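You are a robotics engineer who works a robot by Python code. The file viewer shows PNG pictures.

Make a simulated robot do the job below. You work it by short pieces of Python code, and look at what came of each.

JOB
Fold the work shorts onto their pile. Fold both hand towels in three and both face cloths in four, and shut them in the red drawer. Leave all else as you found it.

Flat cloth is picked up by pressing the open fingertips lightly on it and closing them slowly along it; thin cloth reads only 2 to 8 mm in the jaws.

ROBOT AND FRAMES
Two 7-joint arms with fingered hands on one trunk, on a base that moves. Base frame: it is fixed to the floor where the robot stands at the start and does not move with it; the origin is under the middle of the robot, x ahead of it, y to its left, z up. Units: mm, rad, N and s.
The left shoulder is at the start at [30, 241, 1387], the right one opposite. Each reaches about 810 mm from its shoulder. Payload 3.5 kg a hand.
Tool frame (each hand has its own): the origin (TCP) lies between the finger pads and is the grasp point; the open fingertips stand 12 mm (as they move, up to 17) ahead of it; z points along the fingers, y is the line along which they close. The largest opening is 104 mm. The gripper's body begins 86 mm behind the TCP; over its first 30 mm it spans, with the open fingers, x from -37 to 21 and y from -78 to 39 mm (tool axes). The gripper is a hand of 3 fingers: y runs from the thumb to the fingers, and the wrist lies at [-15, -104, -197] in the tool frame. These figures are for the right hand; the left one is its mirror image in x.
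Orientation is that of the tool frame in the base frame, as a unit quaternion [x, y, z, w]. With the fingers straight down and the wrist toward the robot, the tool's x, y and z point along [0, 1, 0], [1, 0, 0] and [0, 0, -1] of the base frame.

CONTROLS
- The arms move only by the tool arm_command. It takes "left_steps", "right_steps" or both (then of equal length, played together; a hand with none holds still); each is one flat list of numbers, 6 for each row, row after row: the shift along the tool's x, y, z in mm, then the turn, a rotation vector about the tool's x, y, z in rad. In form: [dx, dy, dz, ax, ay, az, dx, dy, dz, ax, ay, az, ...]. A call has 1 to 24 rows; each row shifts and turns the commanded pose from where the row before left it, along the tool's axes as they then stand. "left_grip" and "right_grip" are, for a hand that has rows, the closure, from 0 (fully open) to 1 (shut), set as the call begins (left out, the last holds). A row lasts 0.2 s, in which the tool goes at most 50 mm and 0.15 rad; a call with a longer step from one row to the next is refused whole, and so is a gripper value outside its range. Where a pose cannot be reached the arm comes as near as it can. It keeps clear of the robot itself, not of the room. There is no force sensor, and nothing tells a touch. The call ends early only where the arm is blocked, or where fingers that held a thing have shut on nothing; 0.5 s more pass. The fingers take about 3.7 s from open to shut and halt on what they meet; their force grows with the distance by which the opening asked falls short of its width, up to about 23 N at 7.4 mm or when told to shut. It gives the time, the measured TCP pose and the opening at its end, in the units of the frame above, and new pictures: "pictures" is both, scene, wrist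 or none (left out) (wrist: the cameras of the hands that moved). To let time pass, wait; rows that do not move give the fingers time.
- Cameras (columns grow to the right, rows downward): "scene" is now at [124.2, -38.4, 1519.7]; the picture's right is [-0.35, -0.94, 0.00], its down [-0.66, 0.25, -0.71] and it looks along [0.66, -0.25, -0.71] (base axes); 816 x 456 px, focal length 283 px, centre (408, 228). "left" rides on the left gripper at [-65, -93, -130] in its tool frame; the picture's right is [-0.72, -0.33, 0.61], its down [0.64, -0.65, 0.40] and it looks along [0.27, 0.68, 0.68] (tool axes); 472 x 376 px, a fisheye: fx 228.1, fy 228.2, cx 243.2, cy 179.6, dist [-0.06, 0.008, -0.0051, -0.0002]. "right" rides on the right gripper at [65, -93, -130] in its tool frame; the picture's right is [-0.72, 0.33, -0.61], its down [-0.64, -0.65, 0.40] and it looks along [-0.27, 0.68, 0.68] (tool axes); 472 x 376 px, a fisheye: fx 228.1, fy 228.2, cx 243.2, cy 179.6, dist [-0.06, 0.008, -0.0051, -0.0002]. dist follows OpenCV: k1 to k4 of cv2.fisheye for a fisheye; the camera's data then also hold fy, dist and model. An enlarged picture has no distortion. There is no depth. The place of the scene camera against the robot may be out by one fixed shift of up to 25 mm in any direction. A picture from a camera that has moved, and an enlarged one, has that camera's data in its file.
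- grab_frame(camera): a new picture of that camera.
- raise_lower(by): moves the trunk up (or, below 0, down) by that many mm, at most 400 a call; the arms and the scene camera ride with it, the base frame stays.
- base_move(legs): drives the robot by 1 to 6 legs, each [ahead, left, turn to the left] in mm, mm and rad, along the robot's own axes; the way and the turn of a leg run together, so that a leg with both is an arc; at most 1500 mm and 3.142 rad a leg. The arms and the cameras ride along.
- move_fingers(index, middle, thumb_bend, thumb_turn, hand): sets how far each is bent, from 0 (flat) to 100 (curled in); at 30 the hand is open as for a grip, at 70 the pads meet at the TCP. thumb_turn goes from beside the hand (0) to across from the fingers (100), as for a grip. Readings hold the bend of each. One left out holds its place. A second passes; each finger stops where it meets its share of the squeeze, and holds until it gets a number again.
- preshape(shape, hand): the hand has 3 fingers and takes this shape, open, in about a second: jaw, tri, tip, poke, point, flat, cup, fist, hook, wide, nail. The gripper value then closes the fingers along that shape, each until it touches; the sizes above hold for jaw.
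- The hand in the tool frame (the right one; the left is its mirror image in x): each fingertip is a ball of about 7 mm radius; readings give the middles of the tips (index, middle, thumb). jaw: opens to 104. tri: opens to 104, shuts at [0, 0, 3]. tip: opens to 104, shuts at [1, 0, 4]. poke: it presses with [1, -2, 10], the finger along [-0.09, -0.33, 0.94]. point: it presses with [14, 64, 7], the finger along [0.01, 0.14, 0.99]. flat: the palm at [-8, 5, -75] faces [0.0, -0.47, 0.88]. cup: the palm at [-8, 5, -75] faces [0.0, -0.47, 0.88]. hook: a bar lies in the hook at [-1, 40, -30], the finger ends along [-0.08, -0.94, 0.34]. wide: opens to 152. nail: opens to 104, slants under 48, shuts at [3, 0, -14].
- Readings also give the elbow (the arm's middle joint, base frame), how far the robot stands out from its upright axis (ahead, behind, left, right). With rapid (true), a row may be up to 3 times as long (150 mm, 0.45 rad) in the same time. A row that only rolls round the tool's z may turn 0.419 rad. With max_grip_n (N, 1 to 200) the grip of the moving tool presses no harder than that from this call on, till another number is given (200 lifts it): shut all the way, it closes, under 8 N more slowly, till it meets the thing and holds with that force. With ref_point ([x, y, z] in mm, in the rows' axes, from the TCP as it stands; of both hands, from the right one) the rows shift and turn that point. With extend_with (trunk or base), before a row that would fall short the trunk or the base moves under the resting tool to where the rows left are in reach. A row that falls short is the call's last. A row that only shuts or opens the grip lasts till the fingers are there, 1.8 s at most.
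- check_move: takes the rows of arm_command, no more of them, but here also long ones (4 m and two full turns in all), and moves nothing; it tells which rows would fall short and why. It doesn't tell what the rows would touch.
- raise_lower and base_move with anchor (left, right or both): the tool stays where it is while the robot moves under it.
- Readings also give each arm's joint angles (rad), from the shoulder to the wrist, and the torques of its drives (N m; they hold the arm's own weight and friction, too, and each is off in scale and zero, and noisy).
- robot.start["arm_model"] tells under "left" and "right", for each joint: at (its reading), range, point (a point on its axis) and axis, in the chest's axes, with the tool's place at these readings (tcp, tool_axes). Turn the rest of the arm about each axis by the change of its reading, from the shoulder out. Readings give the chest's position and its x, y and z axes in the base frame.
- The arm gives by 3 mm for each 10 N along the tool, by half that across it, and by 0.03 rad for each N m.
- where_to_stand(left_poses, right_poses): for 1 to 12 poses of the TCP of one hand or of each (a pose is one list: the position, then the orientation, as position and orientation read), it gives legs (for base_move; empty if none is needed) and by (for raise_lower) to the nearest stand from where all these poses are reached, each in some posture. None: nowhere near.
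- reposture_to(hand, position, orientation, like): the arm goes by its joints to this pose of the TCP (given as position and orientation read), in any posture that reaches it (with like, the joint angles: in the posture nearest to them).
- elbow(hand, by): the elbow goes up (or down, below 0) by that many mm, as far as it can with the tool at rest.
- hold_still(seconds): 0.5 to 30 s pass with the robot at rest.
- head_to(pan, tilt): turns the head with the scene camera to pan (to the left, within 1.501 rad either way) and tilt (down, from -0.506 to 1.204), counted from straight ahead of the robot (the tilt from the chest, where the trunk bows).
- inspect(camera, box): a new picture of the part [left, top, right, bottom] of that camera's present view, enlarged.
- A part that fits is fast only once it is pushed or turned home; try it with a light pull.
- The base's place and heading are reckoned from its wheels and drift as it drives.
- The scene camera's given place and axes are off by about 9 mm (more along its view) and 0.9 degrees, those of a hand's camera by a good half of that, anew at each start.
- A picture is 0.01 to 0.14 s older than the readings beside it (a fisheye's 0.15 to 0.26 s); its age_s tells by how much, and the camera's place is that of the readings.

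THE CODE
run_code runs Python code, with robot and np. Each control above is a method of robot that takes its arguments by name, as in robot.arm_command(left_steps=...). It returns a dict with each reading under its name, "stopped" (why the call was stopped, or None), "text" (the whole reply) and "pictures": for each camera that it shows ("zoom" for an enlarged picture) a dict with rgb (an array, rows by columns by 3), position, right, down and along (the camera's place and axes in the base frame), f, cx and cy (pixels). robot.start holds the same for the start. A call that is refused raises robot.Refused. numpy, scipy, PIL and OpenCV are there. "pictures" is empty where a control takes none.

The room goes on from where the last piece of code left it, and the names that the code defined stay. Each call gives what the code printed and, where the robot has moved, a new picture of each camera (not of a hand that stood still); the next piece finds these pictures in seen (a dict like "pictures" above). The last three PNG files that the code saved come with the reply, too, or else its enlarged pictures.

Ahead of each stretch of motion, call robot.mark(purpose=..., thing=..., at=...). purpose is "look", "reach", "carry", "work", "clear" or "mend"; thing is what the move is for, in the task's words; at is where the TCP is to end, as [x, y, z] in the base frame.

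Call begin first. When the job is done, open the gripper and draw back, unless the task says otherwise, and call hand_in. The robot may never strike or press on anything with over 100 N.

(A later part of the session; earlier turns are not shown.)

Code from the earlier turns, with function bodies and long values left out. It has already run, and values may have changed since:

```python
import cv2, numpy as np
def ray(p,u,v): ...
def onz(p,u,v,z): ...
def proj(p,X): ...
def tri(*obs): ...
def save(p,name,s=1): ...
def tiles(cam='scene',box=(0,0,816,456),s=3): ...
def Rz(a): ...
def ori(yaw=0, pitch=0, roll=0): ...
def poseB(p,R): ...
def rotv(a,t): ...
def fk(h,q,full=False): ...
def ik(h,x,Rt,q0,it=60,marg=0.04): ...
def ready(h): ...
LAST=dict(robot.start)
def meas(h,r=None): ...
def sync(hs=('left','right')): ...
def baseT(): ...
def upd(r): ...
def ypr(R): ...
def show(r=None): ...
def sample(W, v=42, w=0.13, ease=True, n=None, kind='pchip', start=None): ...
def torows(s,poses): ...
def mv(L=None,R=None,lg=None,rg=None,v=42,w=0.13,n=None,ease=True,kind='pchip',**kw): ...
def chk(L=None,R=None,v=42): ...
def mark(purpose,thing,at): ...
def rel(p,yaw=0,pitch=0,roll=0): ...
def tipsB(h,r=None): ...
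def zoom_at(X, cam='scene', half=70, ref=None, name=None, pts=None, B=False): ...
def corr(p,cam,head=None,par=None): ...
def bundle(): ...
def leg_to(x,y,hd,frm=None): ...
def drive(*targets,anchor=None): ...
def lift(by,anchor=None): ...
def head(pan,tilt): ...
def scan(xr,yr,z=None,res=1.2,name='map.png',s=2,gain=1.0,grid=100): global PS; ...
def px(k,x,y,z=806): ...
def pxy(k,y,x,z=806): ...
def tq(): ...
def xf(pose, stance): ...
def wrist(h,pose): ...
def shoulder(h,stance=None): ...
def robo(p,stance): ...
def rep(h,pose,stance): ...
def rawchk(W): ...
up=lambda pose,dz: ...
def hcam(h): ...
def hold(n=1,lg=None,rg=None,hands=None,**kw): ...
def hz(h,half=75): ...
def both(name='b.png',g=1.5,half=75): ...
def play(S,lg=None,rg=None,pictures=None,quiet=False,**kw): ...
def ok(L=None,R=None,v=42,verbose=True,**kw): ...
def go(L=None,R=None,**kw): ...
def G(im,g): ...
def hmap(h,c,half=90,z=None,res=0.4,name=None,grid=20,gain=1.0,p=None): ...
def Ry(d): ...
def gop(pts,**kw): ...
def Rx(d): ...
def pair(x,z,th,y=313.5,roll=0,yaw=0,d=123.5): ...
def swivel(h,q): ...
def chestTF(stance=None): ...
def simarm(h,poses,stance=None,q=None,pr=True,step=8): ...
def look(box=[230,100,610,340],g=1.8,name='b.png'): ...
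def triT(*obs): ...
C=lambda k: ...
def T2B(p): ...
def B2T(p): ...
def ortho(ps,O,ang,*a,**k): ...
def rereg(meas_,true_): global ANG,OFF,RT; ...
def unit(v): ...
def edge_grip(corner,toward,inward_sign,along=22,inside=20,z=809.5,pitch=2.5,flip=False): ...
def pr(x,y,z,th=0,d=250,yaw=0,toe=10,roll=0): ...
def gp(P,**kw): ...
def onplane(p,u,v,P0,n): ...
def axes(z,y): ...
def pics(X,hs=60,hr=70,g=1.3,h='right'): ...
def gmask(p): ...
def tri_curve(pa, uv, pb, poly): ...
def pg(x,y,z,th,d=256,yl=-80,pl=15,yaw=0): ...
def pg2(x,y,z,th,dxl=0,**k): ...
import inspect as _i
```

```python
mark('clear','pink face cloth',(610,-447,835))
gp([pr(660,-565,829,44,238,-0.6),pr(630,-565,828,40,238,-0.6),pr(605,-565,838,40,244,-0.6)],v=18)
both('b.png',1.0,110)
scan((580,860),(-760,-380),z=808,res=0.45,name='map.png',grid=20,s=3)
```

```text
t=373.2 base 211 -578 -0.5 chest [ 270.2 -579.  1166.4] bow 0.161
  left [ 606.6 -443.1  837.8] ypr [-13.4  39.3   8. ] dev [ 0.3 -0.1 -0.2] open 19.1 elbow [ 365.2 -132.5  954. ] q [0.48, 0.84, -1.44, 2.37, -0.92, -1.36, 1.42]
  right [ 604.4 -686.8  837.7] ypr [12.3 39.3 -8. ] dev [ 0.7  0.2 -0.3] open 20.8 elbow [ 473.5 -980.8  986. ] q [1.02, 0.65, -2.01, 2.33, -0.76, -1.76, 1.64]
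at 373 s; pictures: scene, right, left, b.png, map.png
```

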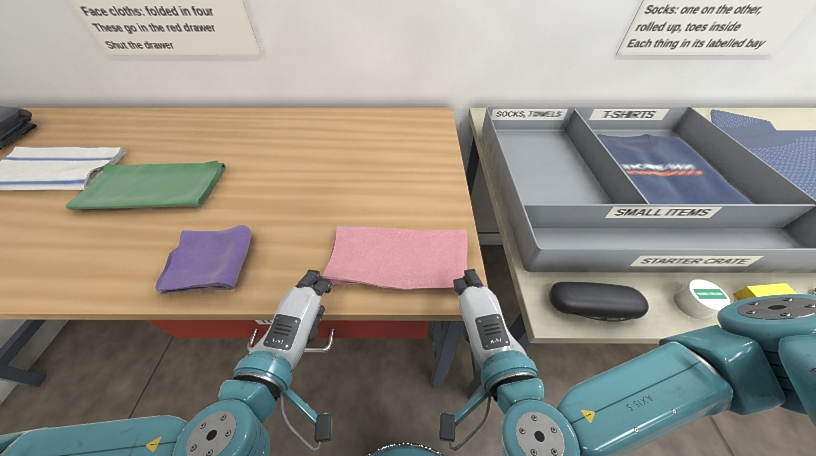

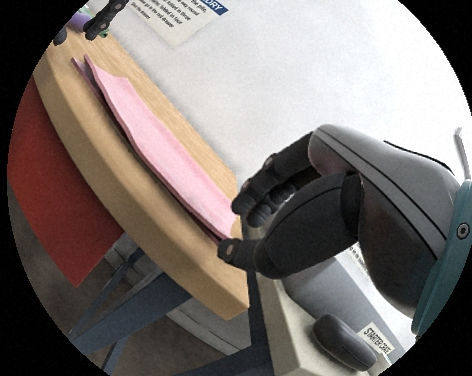

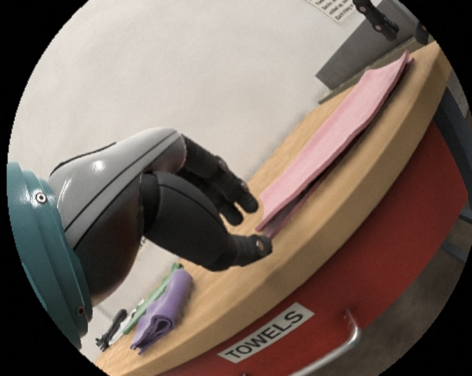

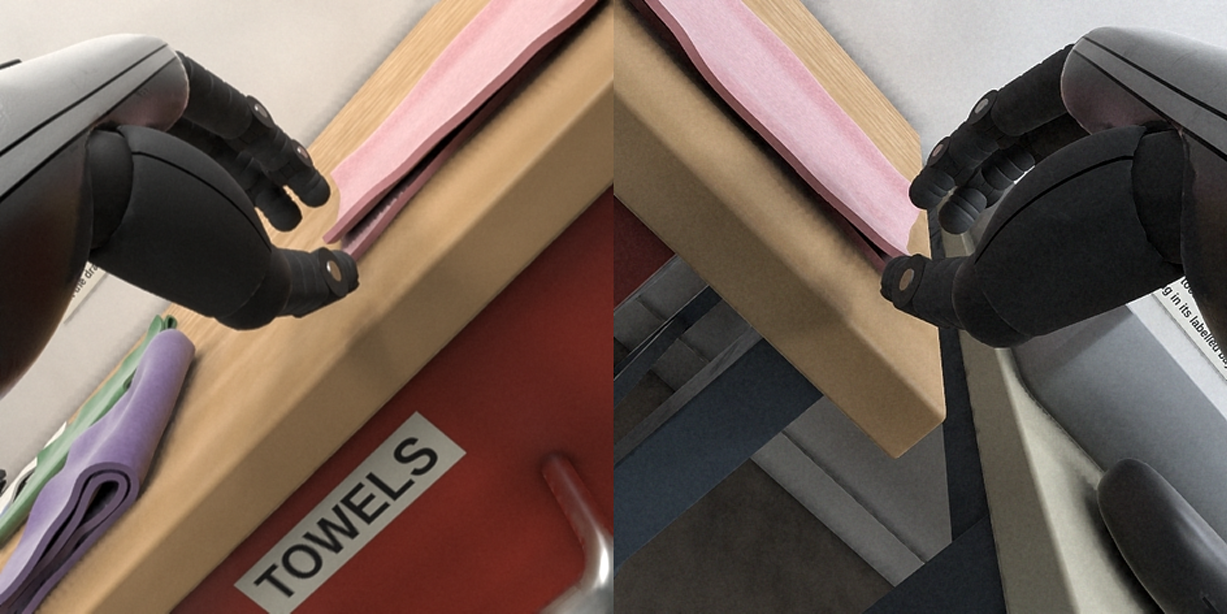

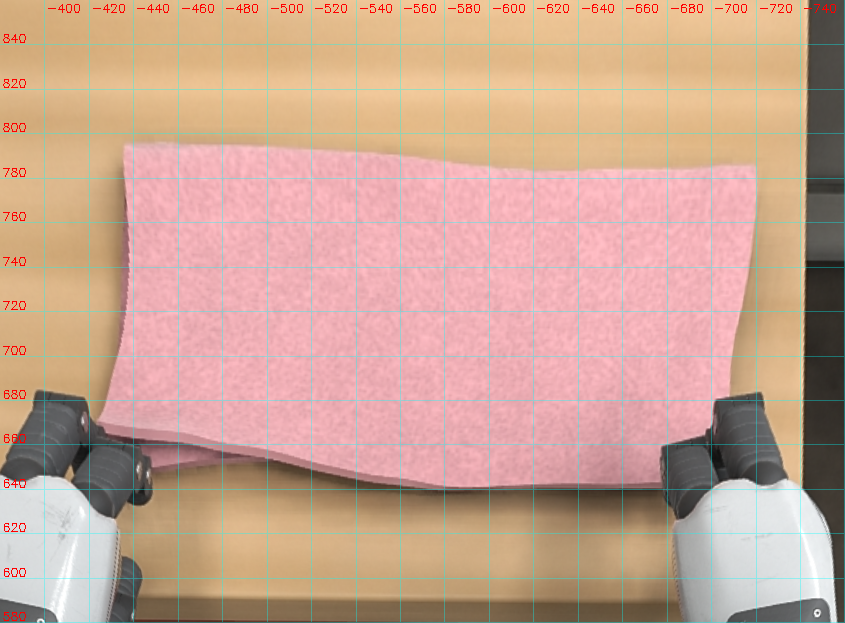

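```python
Lp=[(np.array([665,-482,880.]),ori(-32,32)),(np.array([708,-600,888.]),ori(-68,10)),(np.array([713,-696,858.]),ori(-94,-6))]
Rp=[(np.array([565,-725,836.]),ori(12,40)),(np.array([520,-775,815.]),ori(10,42)),(np.array([490,-800,790.]),ori(8,45))]
simarm('right',Rp,(211,-578,-0.5))
mark('reach','pink face cloth',Lp[-1][0])
go(Lp,Rp,lg=0.62,rg=0.6)
hmap('left',(713,-680),100,z=808,gain=1.0,name='h.png');
```

```text
r [ 565. -725.  836.] err 0 elbow [  435. -1038.  1012.] wrist [ 366. -783.  920.] sw 95 [1.01, 0.88, -2.17, 2.43, -0.98, -1.61, 1.82]
r [ 520. -775.  815.] err 0 elbow [  395. -1063.  1018.] wrist [ 316. -826.  892.] sw 116 [0.91, 1.01, -2.31, 2.37, -1.24, -1.65, 1.96]
r [ 490. -800.  790.] err 0 elbow [  378. -1061.  1004.] wrist [ 281. -845.  856.] sw 143 [0.79, 0.99, -2.34, 2.23, -1.38, -1.75, 2.07]
t=376.8 base 211 -578 -0.5 chest [ 270.2 -578.7 1166. ] bow 0.162
  left [ 712.8 -695.7  857.7] ypr [-94.   -6.   -0.1] dev [-0.2  0.3 -0.3] open 36.0 elbow [ 588.6 -383.1 1127. ] q [1.63, -0.05, -1.78, 1.05, 1.92, -0.9, -0.68]
  right [ 489.9 -799.6  789.5] ypr [ 8.3 44.8 -0.1] dev [-0.1  0.4 -0.5] open 40.3 elbow [  346.3 -1072.8  1006. ] q [0.61, 1.07, -2.12, 2.23, -1.44, -1.62, 2.05]
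at 377 s; pictures: scene, right, left, h.png
```

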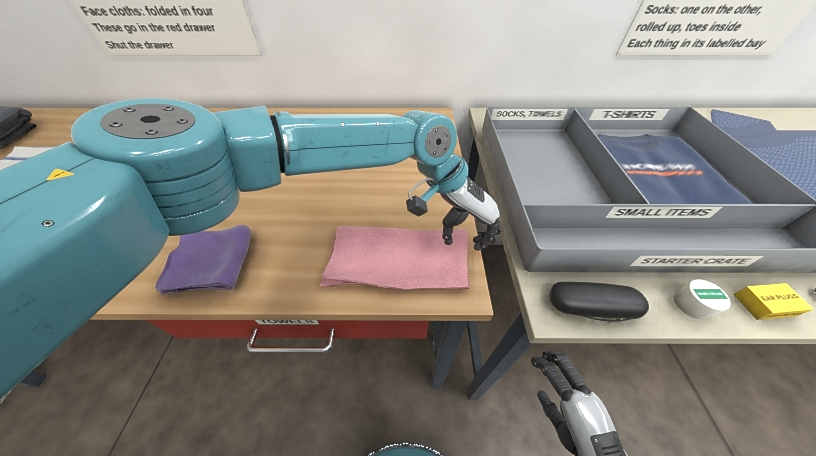

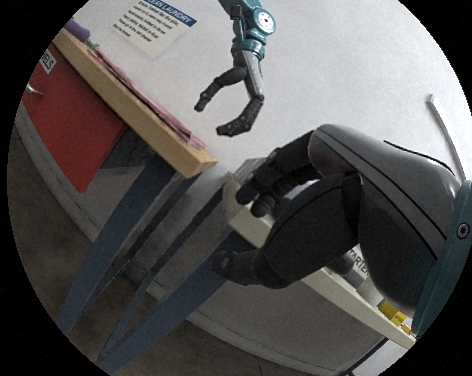

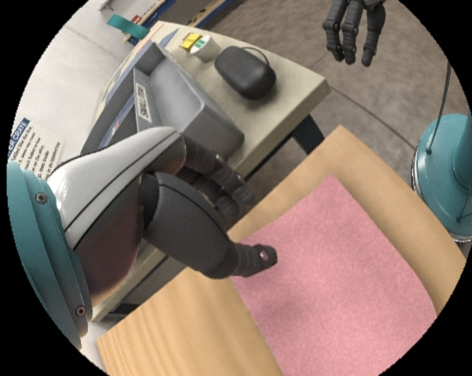

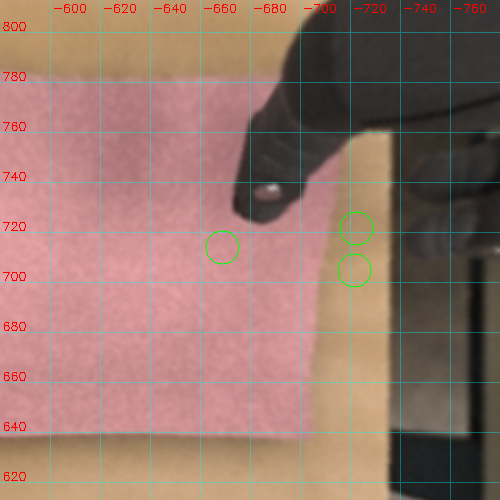

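```python
mark('reach','pink face cloth',(711,-694,812))
go([(np.array([711,-694,833.]),ori(-96,-5)),(np.array([711,-694,812.]),ori(-96,-5))],v=25,quiet=True)
mark('work','pink face cloth',(711,-652,865))
hold(8,lg=1,max_grip_n=16)
a=hz('left',70)
go([(np.array([711,-685,832.]),ori(-95,-1)),(np.array([712,-652,866.]),ori(-94,12))],v=22)
b=hz('left',70);save(G(np.hstack([a,b]),1.0),'b.png',1.3)
scan((580,900),(-760,-380),z=810,res=0.45,name='map.png',grid=20,s=3)
print(LAST['left_fingertips'])
```

```text
t=381.2 base 211 -578 -0.5 chest [ 269.6 -578.7 1166.4] bow 0.161
  left [ 711.1 -693.4  813.6] ypr [-95.8  -5.2   0.1] dev [0.1 0.6 1.6] open 2.0 elbow [ 578.9 -385.9 1082. ] q [1.47, -0.06, -1.66, 0.97, 1.77, -0.93, -0.77]
  right [ 489.8 -799.5  789.7] ypr [ 8.3 44.8 -0.1] dev [-0.2  0.5 -0.3] open 40.3 elbow [  346.  -1071.9  1006. ] q [0.61, 1.07, -2.12, 2.23, -1.43, -1.62, 2.05]
t=382.6 base 211 -578 -0.5 chest [ 270.1 -579.  1166.4] bow 0.161
  left [ 711.9 -651.5  866.5] ypr [-93.9  11.9  -0.1] dev [-0.1  0.5  0.5] open 1.3 elbow [ 573.5 -284.8 1068. ] q [1.4, 0.28, -1.47, 1.32, 1.87, -0.84, -0.86]
  right [ 490.1 -799.8  789.6] ypr [ 8.3 44.8 -0.1] dev [ 0.1  0.2 -0.4] open 40.3 elbow [  346.3 -1072.8  1006. ] q [0.61, 1.07, -2.12, 2.23, -1.44, -1.62, 2.05]
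[[-5.7, 2.2, 3.9], [11.9, 0.2, 4.5], [-0.4, -17.9, 3.2]]
at 383 s; pictures: scene, left, b.png, map.png
```

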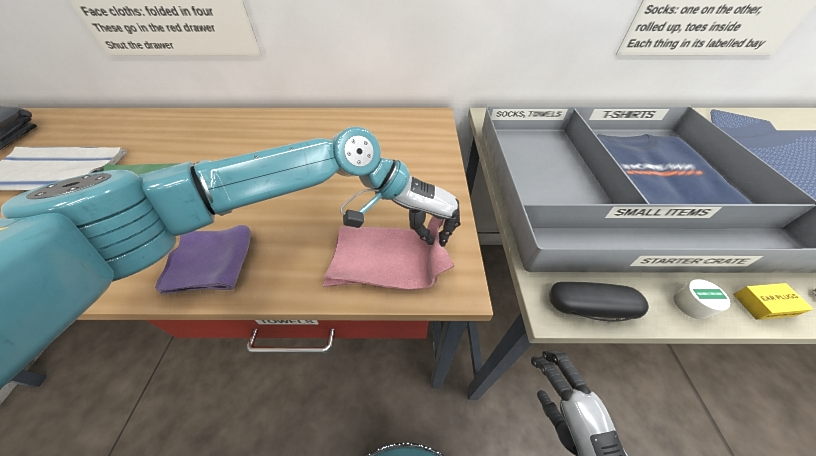

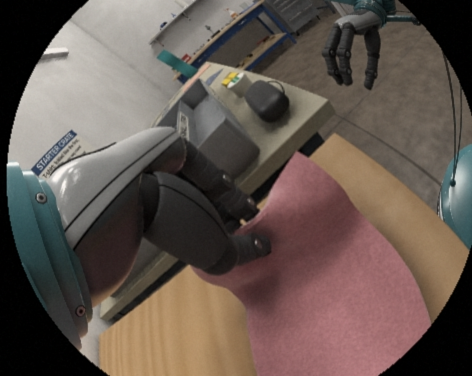

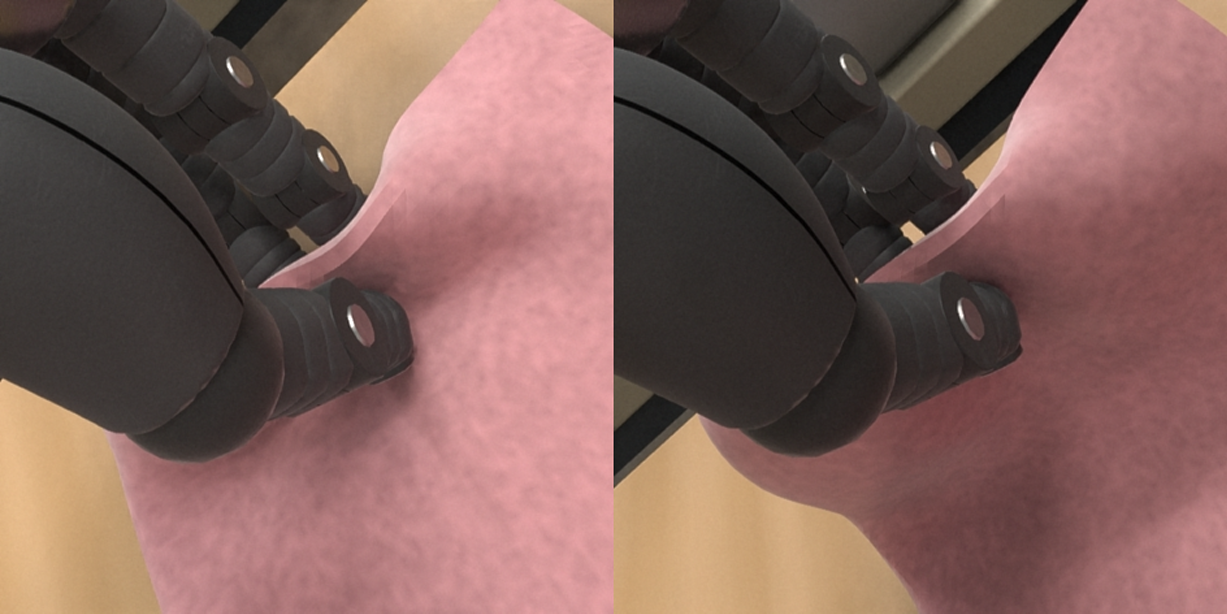

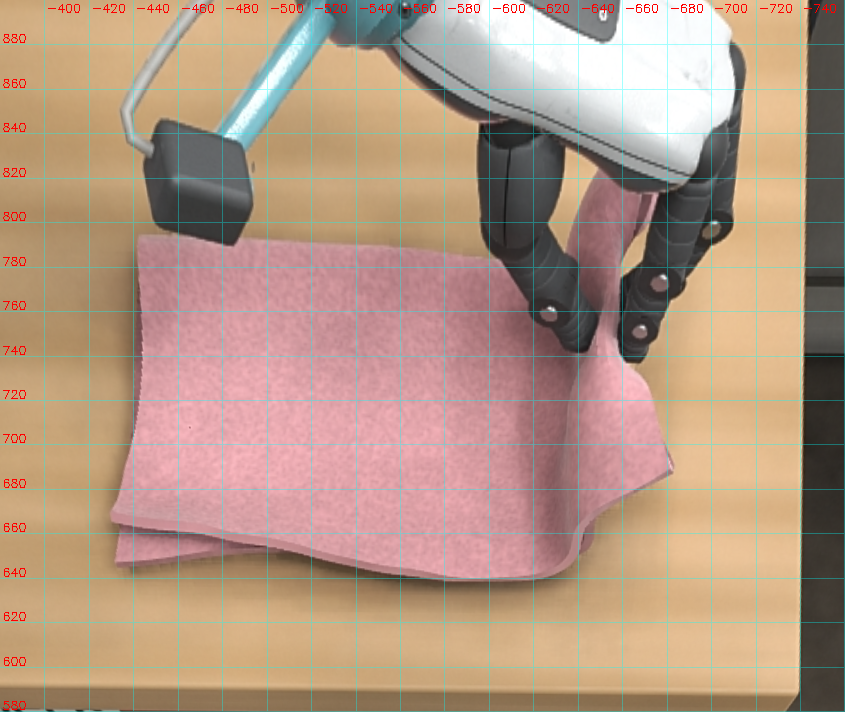

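```python
mark('work','pink face cloth',(719,-485,846))
go([(np.array([714,-607,888.]),ori(-93,30)),(np.array([716,-552,889.]),ori(-93,47)),(np.array([718,-508,866.]),ori(-93,53)),(np.array([719,-486,846.]),ori(-93,54))],v=24)
b=hz('left',110);save(G(b,1.1),'b.png',1.6)
zs=zoom_at((700,-520,825),'scene',70);save(G(zs['rgb'],1.0),'s.png',1.2)
scan((580,900),(-700,-380),z=818,res=0.45,name='map.png',grid=20,s=3)
```

```text
t=385.0 base 211 -578 -0.5 chest [ 269.8 -578.9 1167.2] bow 0.161
  left [ 718.4 -485.8  845.8] ypr [-92.9  54.    0.1] dev [-0.6  0.2 -0.2] open 1.7 elbow [ 484.2 -213.6  967. ] q [0.87, 0.5, -0.85, 0.96, 2.5, -1.35, -1.84]
  right [ 490.1 -799.7  789.6] ypr [ 8.3 44.8 -0.1] dev [ 0.1  0.3 -0.4] open 40.3 elbow [  346.  -1071.9  1007. ] q [0.61, 1.07, -2.12, 2.22, -1.43, -1.62, 2.05]
at 385 s; pictures: scene, left, b.png, s.png, map.png
```

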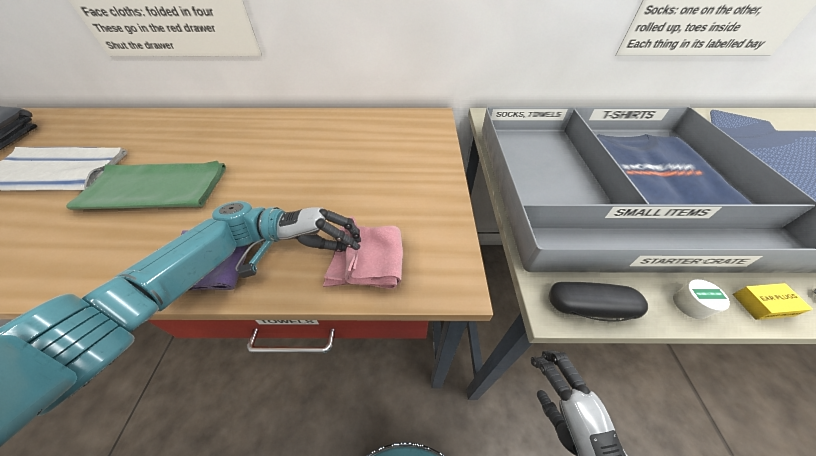

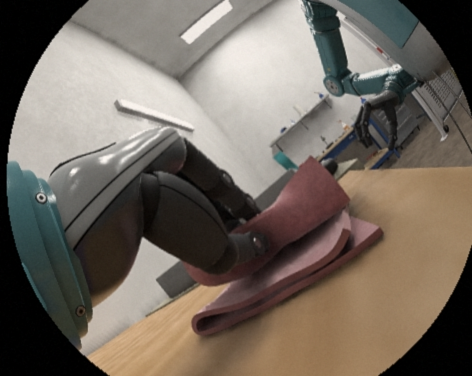

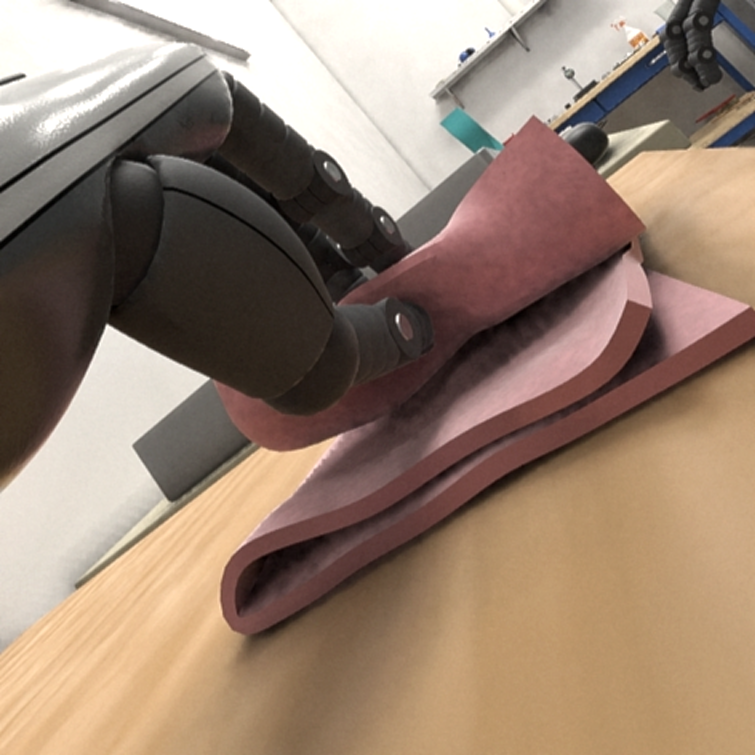

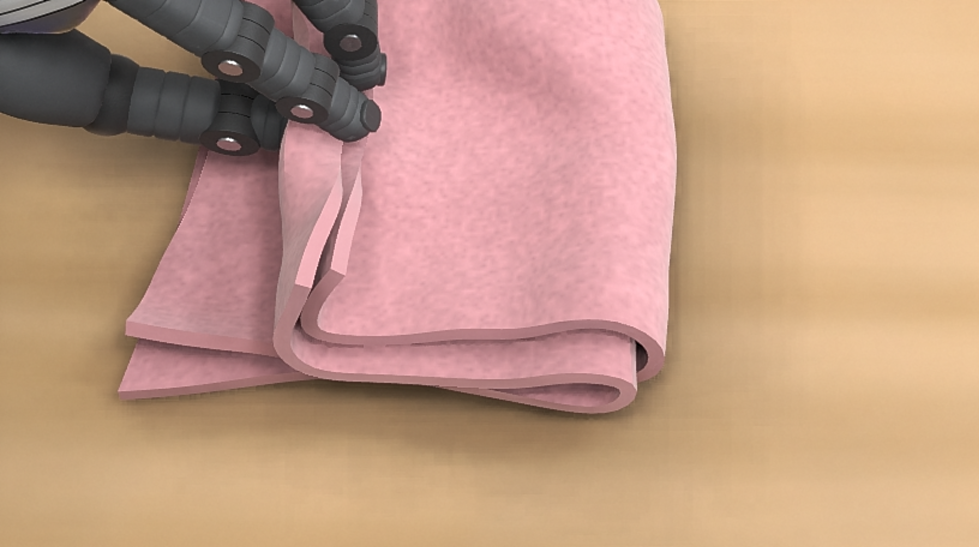

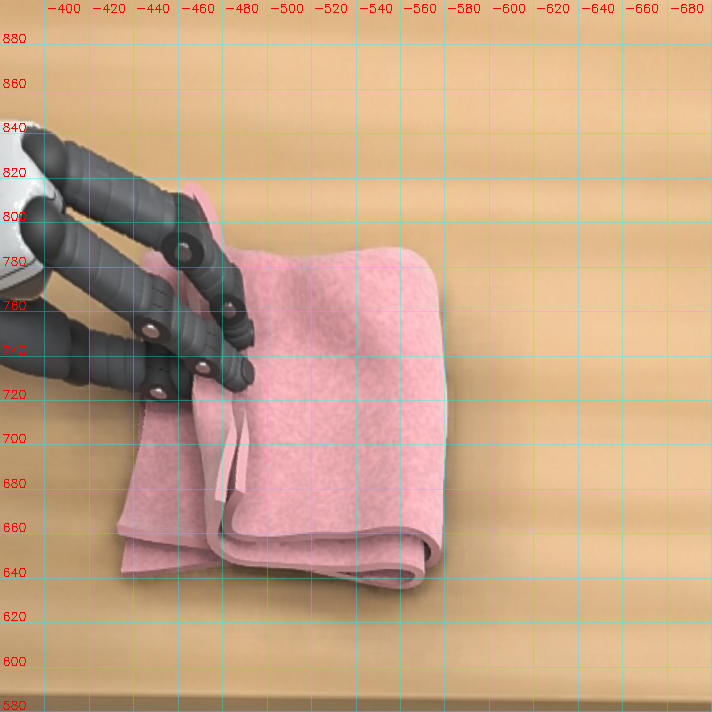

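```python
go([(np.array([719,-478,834.]),ori(-93,55))],v=12,quiet=True)
mark('clear','pink face cloth',(721,-405,855))
go([(np.array([719,-477,838.]),ori(-93,54)),(np.array([719,-476,842.]),ori(-93,53))],n=5,lg=0.76,quiet=True)
go([(np.array([720,-455,838.]),ori(-93,45)),(np.array([721,-430,838.]),ori(-93,42)),(np.array([721,-402,856.]),ori(-92,38))],v=18)
b=hz('left',110);save(G(b,1.1),'b.png',1.6)
scan((540,900),(-700,-60),z=818,res=0.55,name='map.png',grid=20,s=3)
```

```text
t=388.7 base 211 -578 -0.5 chest [ 269.8 -578.9 1167.2] bow 0.161
  left [ 721.1 -402.2  855.7] ypr [-92.   37.9  -0.1] dev [ 0.1 -0.2 -0.3] open 25.1 elbow [ 472.6 -156.8 1004. ] q [0.93, 0.72, -0.87, 1.13, 2.34, -1.33, -1.66]
  right [ 490.1 -799.7  789.5] ypr [ 8.2 44.8  0. ] dev [ 0.1  0.3 -0.5] open 40.3 elbow [  346.  -1071.9  1007. ] q [0.61, 1.07, -2.12, 2.22, -1.43, -1.62, 2.05]
at 389 s; pictures: scene, left, b.png, map.png
```

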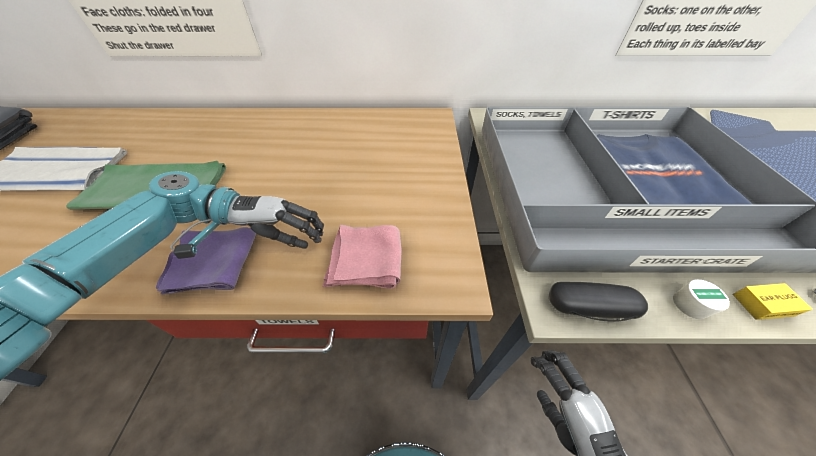

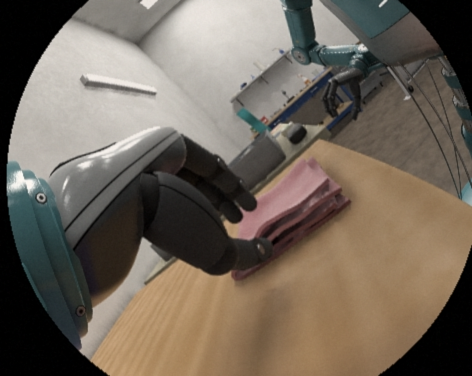

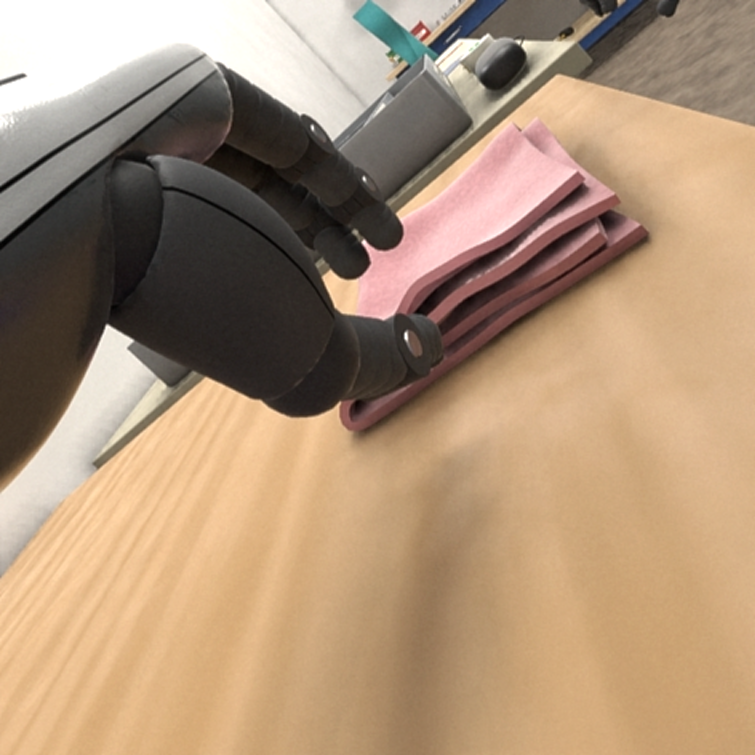

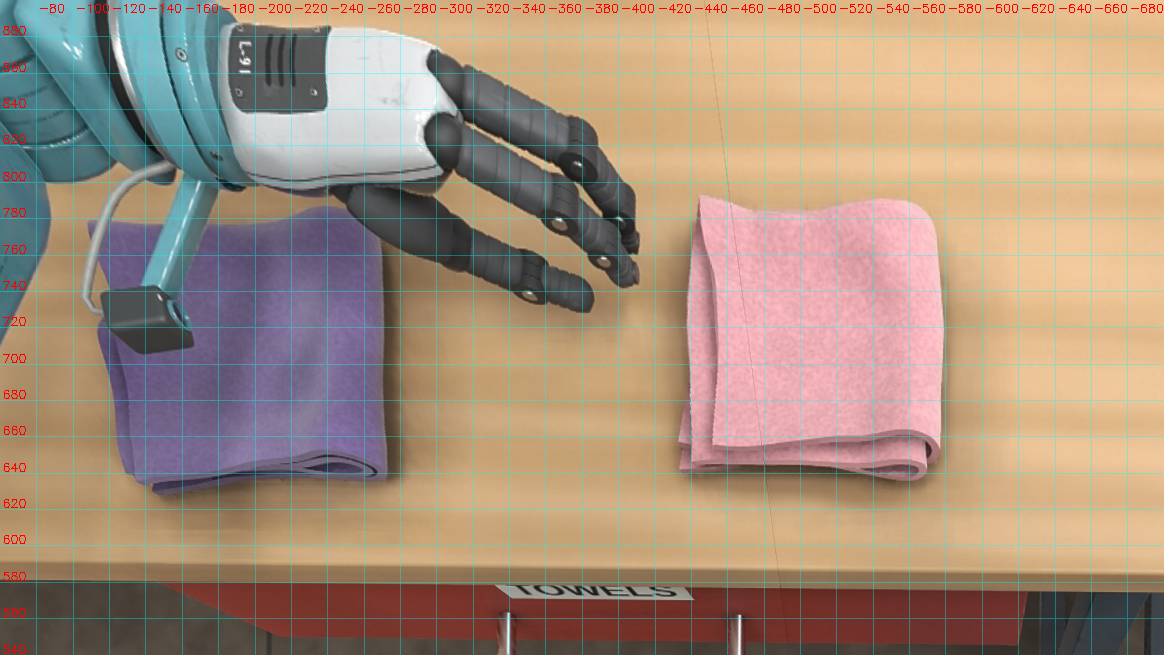

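```python
zr=robot.inspect(camera='right',box=[10,40,200,260])['pictures']['zoom'];save(np.clip(255*(zr['rgb']/255.)**0.55,0,255).astype(np.uint8),'r.png',2);zr=corr(zr,'right')
for X in [(611,-638,650),(611,-638,770),(800,-625,660),(1000,-625,660),(1100,-625,660),(570,-440,694)]:
    print(X,proj(zr,T2B(X))*2)
print({k:v for k,v in LAST.items() if k not in('pictures','text')})
print(shoulder('left'),shoulder('right'))
```

```text
(611, -638, 650) [277.5 489.1]
(611, -638, 770) [345.  413.5]
(800, -625, 660) [348.1 466.1]
(1000, -625, 660) [379.7 462.1]
(1100, -625, 660) [389.2 460.9]
(570, -440, 694) [ 84.6 314.4]
{'stopped': None, 'time': 388.7, 'left_position': [514.3, -623.3, 855.7], 'left_orientation': [0.926, -0.193, -0.067, 0.318], 'left_opening': 25.1, 'left_shape': 'jaw', 'left_bend': [60.0, 60.0, 60.0, 100.0], 'left_fingertips': [[-5.5, 20.2, 4.3], [11.7, 19.9, 4.0], [-0.1, -20.9, 2.8]], 'left_joint angles': [0.932, 0.719, -0.866, 1.127, 2.344, -1.332, -1.663], 'left_joint torques': [10.82, 3.37, 3.46, 1.39, 1.15, -0.19, 0.05], 'left_elbow': [373.0, -303.9, 1004.0], 'right_position': [153.8, -908.5, 789.5], 'right_orientation': [0.725, 0.574, 0.237, 0.299], 'right_opening': 40.3, 'right_shape': 'jaw', 'right_bend': [54.0, 54.0, 55.0, 100.0], 'right_fingertips': [[5.8, 27.1, 4.2], [-11.9, 28.6, 3.8], [0.1, -29.9, 2.9]], 'right_joint angles': [0.609, 1.066, -2.121, 2.224, -1.433, -1.62, 2.049], 'right_joint torques': [1.8, 5.07, 0.9, 4.14, -0.83, -0.44, 0.06], 'right_elbow': [-80.0, -1109.0, 1007.0], 'trunk travel left (down, up)': [-261.0, 493.0], 'robot x, y, heading': [-24.5, -599.8, -0.384], 'stands out': [570.0, 240.0, 500.0, 560.0], 'chest position': [29.7, -622.4, 1167.2], 'chest axes': [[0.9168, -0.3656, -0.1605], [0.3704, 0.9289, 0.0], [0.1491, -0.0594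, 0.987]], 'head pan, tilt': [0.0, 0.852], 'arm_model': {'left': {'at': [0.00873, -0.01518, -1.05784, 1.6146, -0.5976, -1.3097, 1.11998], 'range': [[-1.15192, 2.96706], [-0.40143, 2.56563], [-2.56563, 2.56563], [0.03491, 2.51327], [-2.86234, 2.86234], [-2.00713, 2.00713], [-3.00197, 3.00197]], 'point': [[20.0, 173.5, 0.0], [20.0, 240.5, 0.0], [20.8, 239.1, -90.5], [36.7, 210.9, -301.1], [81.2, 131.9, -324.3], [173.9, -32.7, -312.6], [208.3, -32.8, -355.6]], 'axis': [[0.0, -1.0, 0.0], [1.0, 0.0, 0.0087], [-0.0087, 0.0152, 0.9998], [-0.8713, -0.4907, -0.0002], [-0.4897, 0.8697, -0.0613], [-0.7034, -0.4357, -0.5617], [-0.6242, 0.0004, 0.7813]], 'slides': [False, False, False, False, False, False, False], 'tcp': [283.9, -47.9, -506.9], 'tool_axes': [[0.0002, 1.0, -0.0003], [0.9996, -0.0002, 0.0283], [0.0283, -0.0003, -0.9996]]}, 'right': {'at': [-0.51365, 0.58399, 0.01902, 1.9792, 0.32952, -0.76515, 0.29775], 'range': [[-1.15192, 2.96706], [-0.40143, 2.56563], [-2.56563, 2.56563], [0.03491, 2.51327], [-2.86234, 2.86234], [-2.00713, 2.00713], [-3.00197, 3.00197]], 'point': [[20.0, -173.5, 0.0], [20.0, -240.5, 0.0], [-17.1, -290.4, -65.8], [-78.5, -407.3, -233.0], [6.8, -403.8, -271.4], [189.9, -365.1, -300.5], [224.1, -365.2, -343.6]], 'axis': [[0.0, -1.0, 0.0], [-0.871, 0.0, 0.4913], [-0.4099, -0.5513, -0.7267], [0.2542, -0.8342, 0.4894], [0.9667, 0.2043, -0.1539], [0.2313, -0.955, 0.1854], [0.6217, -0.0014, -0.7833]], 'slides': [False, False, False, False, False, False, False], 'tcp': [299.2, -350.4, -495.1], 'tool_axes': [[-0.0016, 1.0, -0.0031], [0.9997, 0.0017, 0.0251], [0.0251, -0.0031, -0.9997]]}}, "left joints allow a turn about the tool's z of": [1.571, -1.047], "right joints allow a turn about the tool's z of": [1.047, -1.571], 'right hand out of reach, approached as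 far as the arm can': "row 2 (row 2: the arm would meet the robot's body; short by 20.0 mm and 0.017 rad)"}
[ 290.6 -338.5 1164. ] [ 288.5 -819.5 1164. ]
at 389 s; pictures: r.png
```

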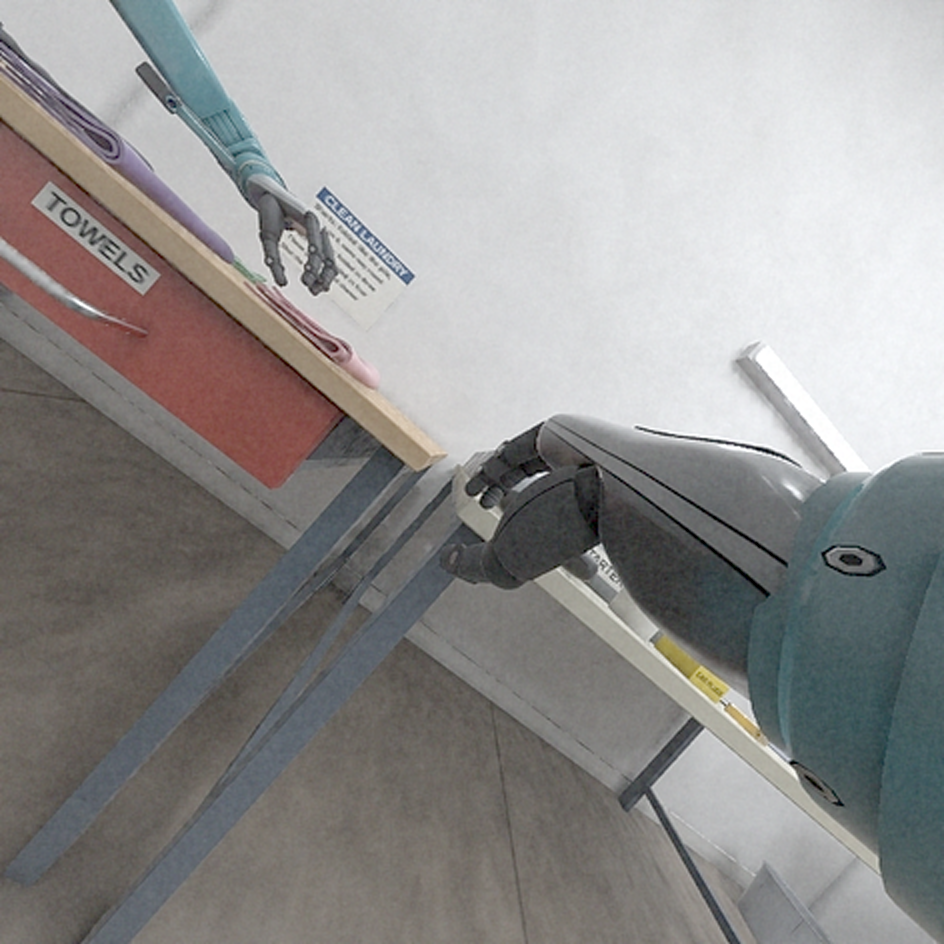

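```python
zr=zoom_at((750,-630,700),'right',22);save(np.clip(255*(zr['rgb']/255.)**0.5,0,255).astype(np.uint8),'r.png',2);zr=corr(zr,'right')
for X in [(611,-638,650),(611,-638,770),(700,-625,660),(800,-625,660),(1000,-625,660),(700,-625,700),(1000,-625,700)]:
    print(X,proj(zr,T2B(X))*2)
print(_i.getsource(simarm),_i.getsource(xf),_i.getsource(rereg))
```

```text
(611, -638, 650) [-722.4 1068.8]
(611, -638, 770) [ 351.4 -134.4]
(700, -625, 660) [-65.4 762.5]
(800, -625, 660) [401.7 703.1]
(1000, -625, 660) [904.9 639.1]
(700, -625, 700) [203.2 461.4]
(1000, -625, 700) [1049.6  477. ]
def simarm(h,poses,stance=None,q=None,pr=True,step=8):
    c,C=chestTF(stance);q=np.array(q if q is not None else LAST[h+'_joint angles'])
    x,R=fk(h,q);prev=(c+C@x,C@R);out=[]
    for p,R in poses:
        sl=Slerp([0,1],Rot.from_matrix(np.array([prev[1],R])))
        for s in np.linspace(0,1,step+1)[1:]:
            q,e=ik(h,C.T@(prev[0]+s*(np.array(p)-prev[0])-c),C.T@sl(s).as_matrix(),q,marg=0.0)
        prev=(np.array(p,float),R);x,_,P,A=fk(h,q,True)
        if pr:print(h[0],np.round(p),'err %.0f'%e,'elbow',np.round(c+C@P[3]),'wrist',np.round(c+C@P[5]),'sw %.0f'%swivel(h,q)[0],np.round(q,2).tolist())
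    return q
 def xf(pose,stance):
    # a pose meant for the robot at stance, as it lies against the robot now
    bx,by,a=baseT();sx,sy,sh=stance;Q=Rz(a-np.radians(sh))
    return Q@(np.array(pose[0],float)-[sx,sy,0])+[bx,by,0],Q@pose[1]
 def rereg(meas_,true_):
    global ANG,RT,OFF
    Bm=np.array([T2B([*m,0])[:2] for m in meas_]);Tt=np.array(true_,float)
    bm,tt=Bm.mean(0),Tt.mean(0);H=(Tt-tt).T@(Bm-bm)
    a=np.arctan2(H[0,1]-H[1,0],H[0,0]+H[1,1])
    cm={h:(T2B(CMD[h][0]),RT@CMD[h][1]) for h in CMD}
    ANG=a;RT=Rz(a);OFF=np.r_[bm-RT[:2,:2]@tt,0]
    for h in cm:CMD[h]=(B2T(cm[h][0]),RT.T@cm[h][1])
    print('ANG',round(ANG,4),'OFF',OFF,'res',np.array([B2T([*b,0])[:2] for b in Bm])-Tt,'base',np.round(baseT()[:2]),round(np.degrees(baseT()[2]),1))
at 389 s; pictures: r.png
```

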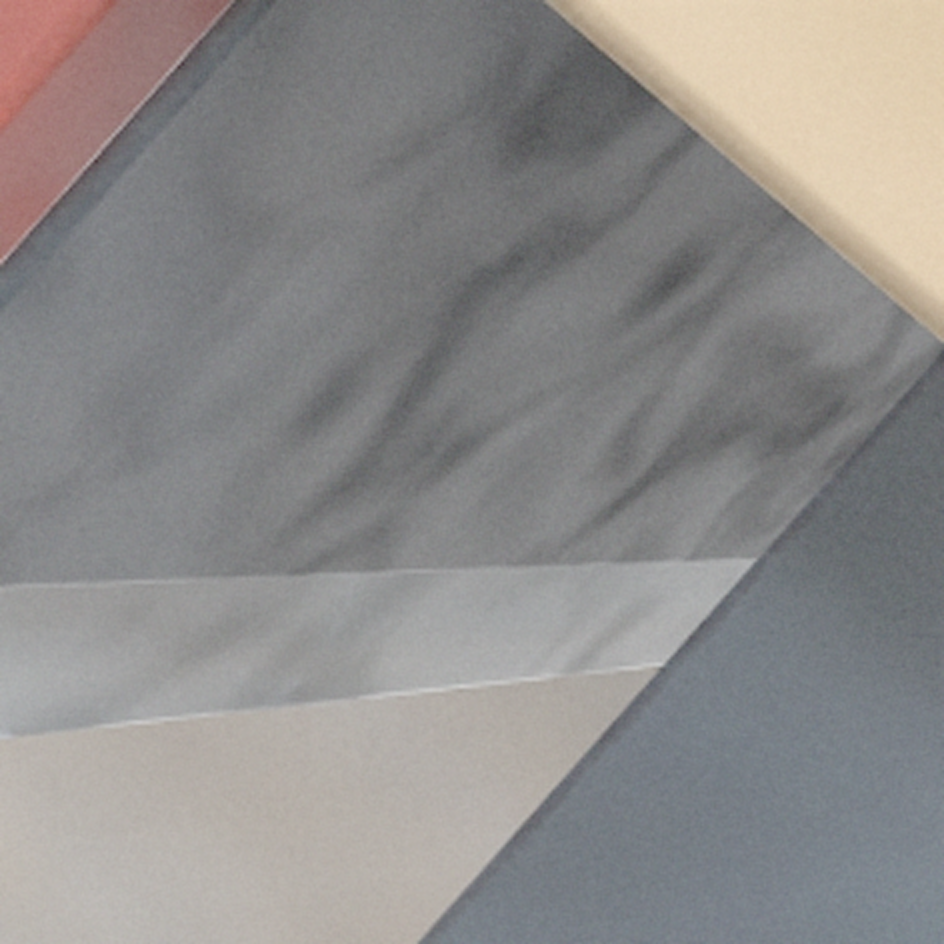

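```python
Hp=np.array([570,-322,694.]);Rh=ori(0,45)
ap=Rh@[0,0,1]
Lp=[(np.array([650,-370,890.]),ori(-60,38)),(np.array([545,-335,840.]),ori(-25,42)),(np.array([515,-322,760.]),ori(-5,45)),(Hp-45*ap,Rh),(Hp,Rh),(Hp-[80,0,0],Rh),(Hp-[160,0,0],Rh)]
simarm('left',Lp,(211,-578,-0.5));print(ok(Lp[:5],None))
print(ok(Lp,None))
```

```text
l [ 650. -370.  890.] err 0 elbow [ 328.  -55. 1064.] wrist [ 561. -186.  981.] sw 85 [0.28, 1.27, -0.57, 2.01, 2.59, -0.42, -1.61]
l [ 545. -335.  840.] err 0 elbow [ 110. -152. 1009.] wrist [ 361. -233.  917.] sw 71 [-0.82, 0.65, 0.15, 2.35, 2.68, -0.09, -2.2]
l [ 515. -322.  760.] err 0 elbow [  63. -329.  964.] wrist [ 304. -288.  826.] sw 31 [-0.78, 0.01, 0.17, 2.09, 2.57, -0.35, -2.48]
l [ 538. -322.  726.] err 0 elbow [  92. -362.  936.] wrist [ 325. -307.  792.] sw 7 [-0.65, -0.1, 0.18, 1.94, 2.56, -0.37, -2.55]
l [ 570. -322.  694.] err 0 elbow [ 127. -362.  910.] wrist [ 357. -307.  760.] sw 2 [-0.5, -0.1, 0.19, 1.78, 2.56, -0.39, -2.58]
l [ 490. -322.  694.] err 0 elbow [  82. -380.  948.] wrist [ 277. -307.  760.] sw 15 [-0.7, -0.16, 0.25, 1.8, 2.6, -0.58, -2.63]
l [ 410. -322.  694.] err 0 elbow [  53. -393.  984.] wrist [ 197. -307.  760.] sw 111 [-0.85, -0.21, 0.31, 1.75, 2.65, -0.81, -2.68]
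True
True
at 389 s; pictures: scene
```

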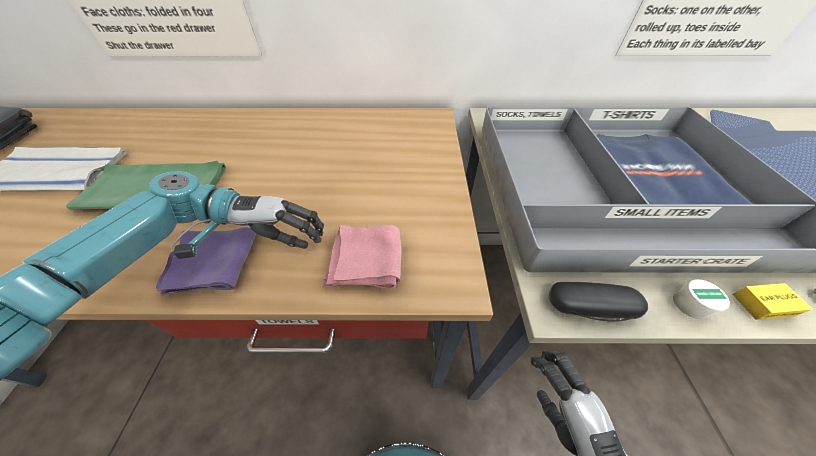

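```python
ST=(120,-578,0)
Lp=[(np.array([625,-385,885.]),ori(-62,22)),(np.array([570,-345,850.]),ori(-25,12)),(np.array([525,-325,770.]),ori(-4,28)),(Hp-45*ap,Rh),(Hp,Rh),(Hp-[130,0,0],Rh),(Hp-[260,0,0],Rh)]
simarm('left',Lp,ST)
```

```text
l [ 625. -385.  885.] err 0 elbow [ 322.  -81. 1063.] wrist [ 558. -227. 1029.] sw 79 [0.97, 1.09, -1.05, 1.82, 1.89, -0.61, -0.82]
l [ 570. -345.  850.] err 0 elbow [ 271.  -59. 1072.] wrist [ 447. -271. 1021.] sw 85 [0.72, 1.25, -1.01, 2.28, 0.48, -0.75, 0.83]
l [ 525. -325.  770.] err 0 elbow [ 202.  -80. 1004.] wrist [ 342. -297.  895.] sw 83 [0.09, 1.09, -0.91, 2.23, -0.72, -0.92, 1.64]
l [ 538. -322.  726.] err 0 elbow [ 180. -126.  948.] wrist [ 325. -307.  792.] sw 75 [0.0, 0.85, -0.92, 1.85, -1.38, -0.95, 2.09]
l [ 570. -322.  694.] err 0 elbow [ 200. -148.  928.] wrist [ 357. -307.  760.] sw 71 [0.1, 0.76, -0.94, 1.65, -1.43, -0.89, 2.18]
l [ 440. -322.  694.] err 0 elbow [ 139. -127.  955.] wrist [ 227. -307.  760.] sw 87 [-0.18, 0.86, -1.01, 1.8, -1.62, -1.14, 2.25]
l [ 310. -322.  694.] err 0 elbow [  90. -127.  974.] wrist [  97. -307.  760.] sw -149 [-0.41, 0.86, -1.12, 1.74, -1.83, -1.41, 2.34]
at 389 s; pictures: none, as the robot has not moved
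```

```python
mark('reach','red drawer',Hp-45*ap)
drive(ST)
go(Lp[:4],lg=0.62,max_grip_n=200)
pl=hcam('left');zl=zoom_at(Hp,'left',80);zl=corr(zl,'left')
im=G(zl['rgb'],1.5).copy()
for X in [(570,-322,694),(570,-290,694),(570,-360,694),(570,-430,694),(611,-280,694),(611,-440,694)]:
    q=proj(zl,T2B(X));cv2.circle(im,(int(q[0]),int(q[1])),3,(0,255,0),-1)
save(im,'l.png',2)
zs=corr(zoom_at(Hp,'scene',80),'scene');im=G(zs['rgb'],1.5).copy()
for X in [(570,-322,694),(570,-290,694),(570,-360,694),(570,-430,694)]:
    q=proj(zs,T2B(X));cv2.circle(im,(int(q[0]),int(q[1])),3,(0,255,0),-1)
save(im,'s.png')
```

```text
t=390.0 base 121 -578 0.3 chest [ 178.1 -578.3 1167.3] bow 0.160
  left [ 627.8 -397.2  856.1] ypr [-91.4  38.   -0. ] dev [0. 0. 0.] open 25.1 elbow [ 377.2 -154.7 1004. ] q [0.93, 0.72, -0.87, 1.13, 2.34, -1.33, -1.66]
  right [ 400.7 -796.8  789.8] ypr [ 8.8 44.7  0. ] dev [0. 0. 0.] open 40.3 elbow [  259.4 -1070.5  1007. ] q [0.61, 1.07, -2.12, 2.22, -1.43, -1.62, 2.05]
t=393.8 base 121 -578 0.3 chest [ 178.  -578.3 1167.9] bow 0.160
  left [ 538. -322.  726.] ypr [ 0.  45.1 -0. ] dev [-0.2 -0.   0.2] open 38.0 elbow [ 181.8 -125.2  949. ] q [0.02, 0.86, -0.94, 1.85, -1.38, -0.96, 2.09]
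  right [ 400.6 -796.7  789.6] ypr [ 8.8 44.7  0. ] dev [-0.1  0.1 -0.2] open 40.3 elbow [  259.4 -1070.5  1007. ] q [0.61, 1.06, -2.12, 2.22, -1.43, -1.62, 2.05]
at 394 s; pictures: scene, right, left, l.png, s.png
```

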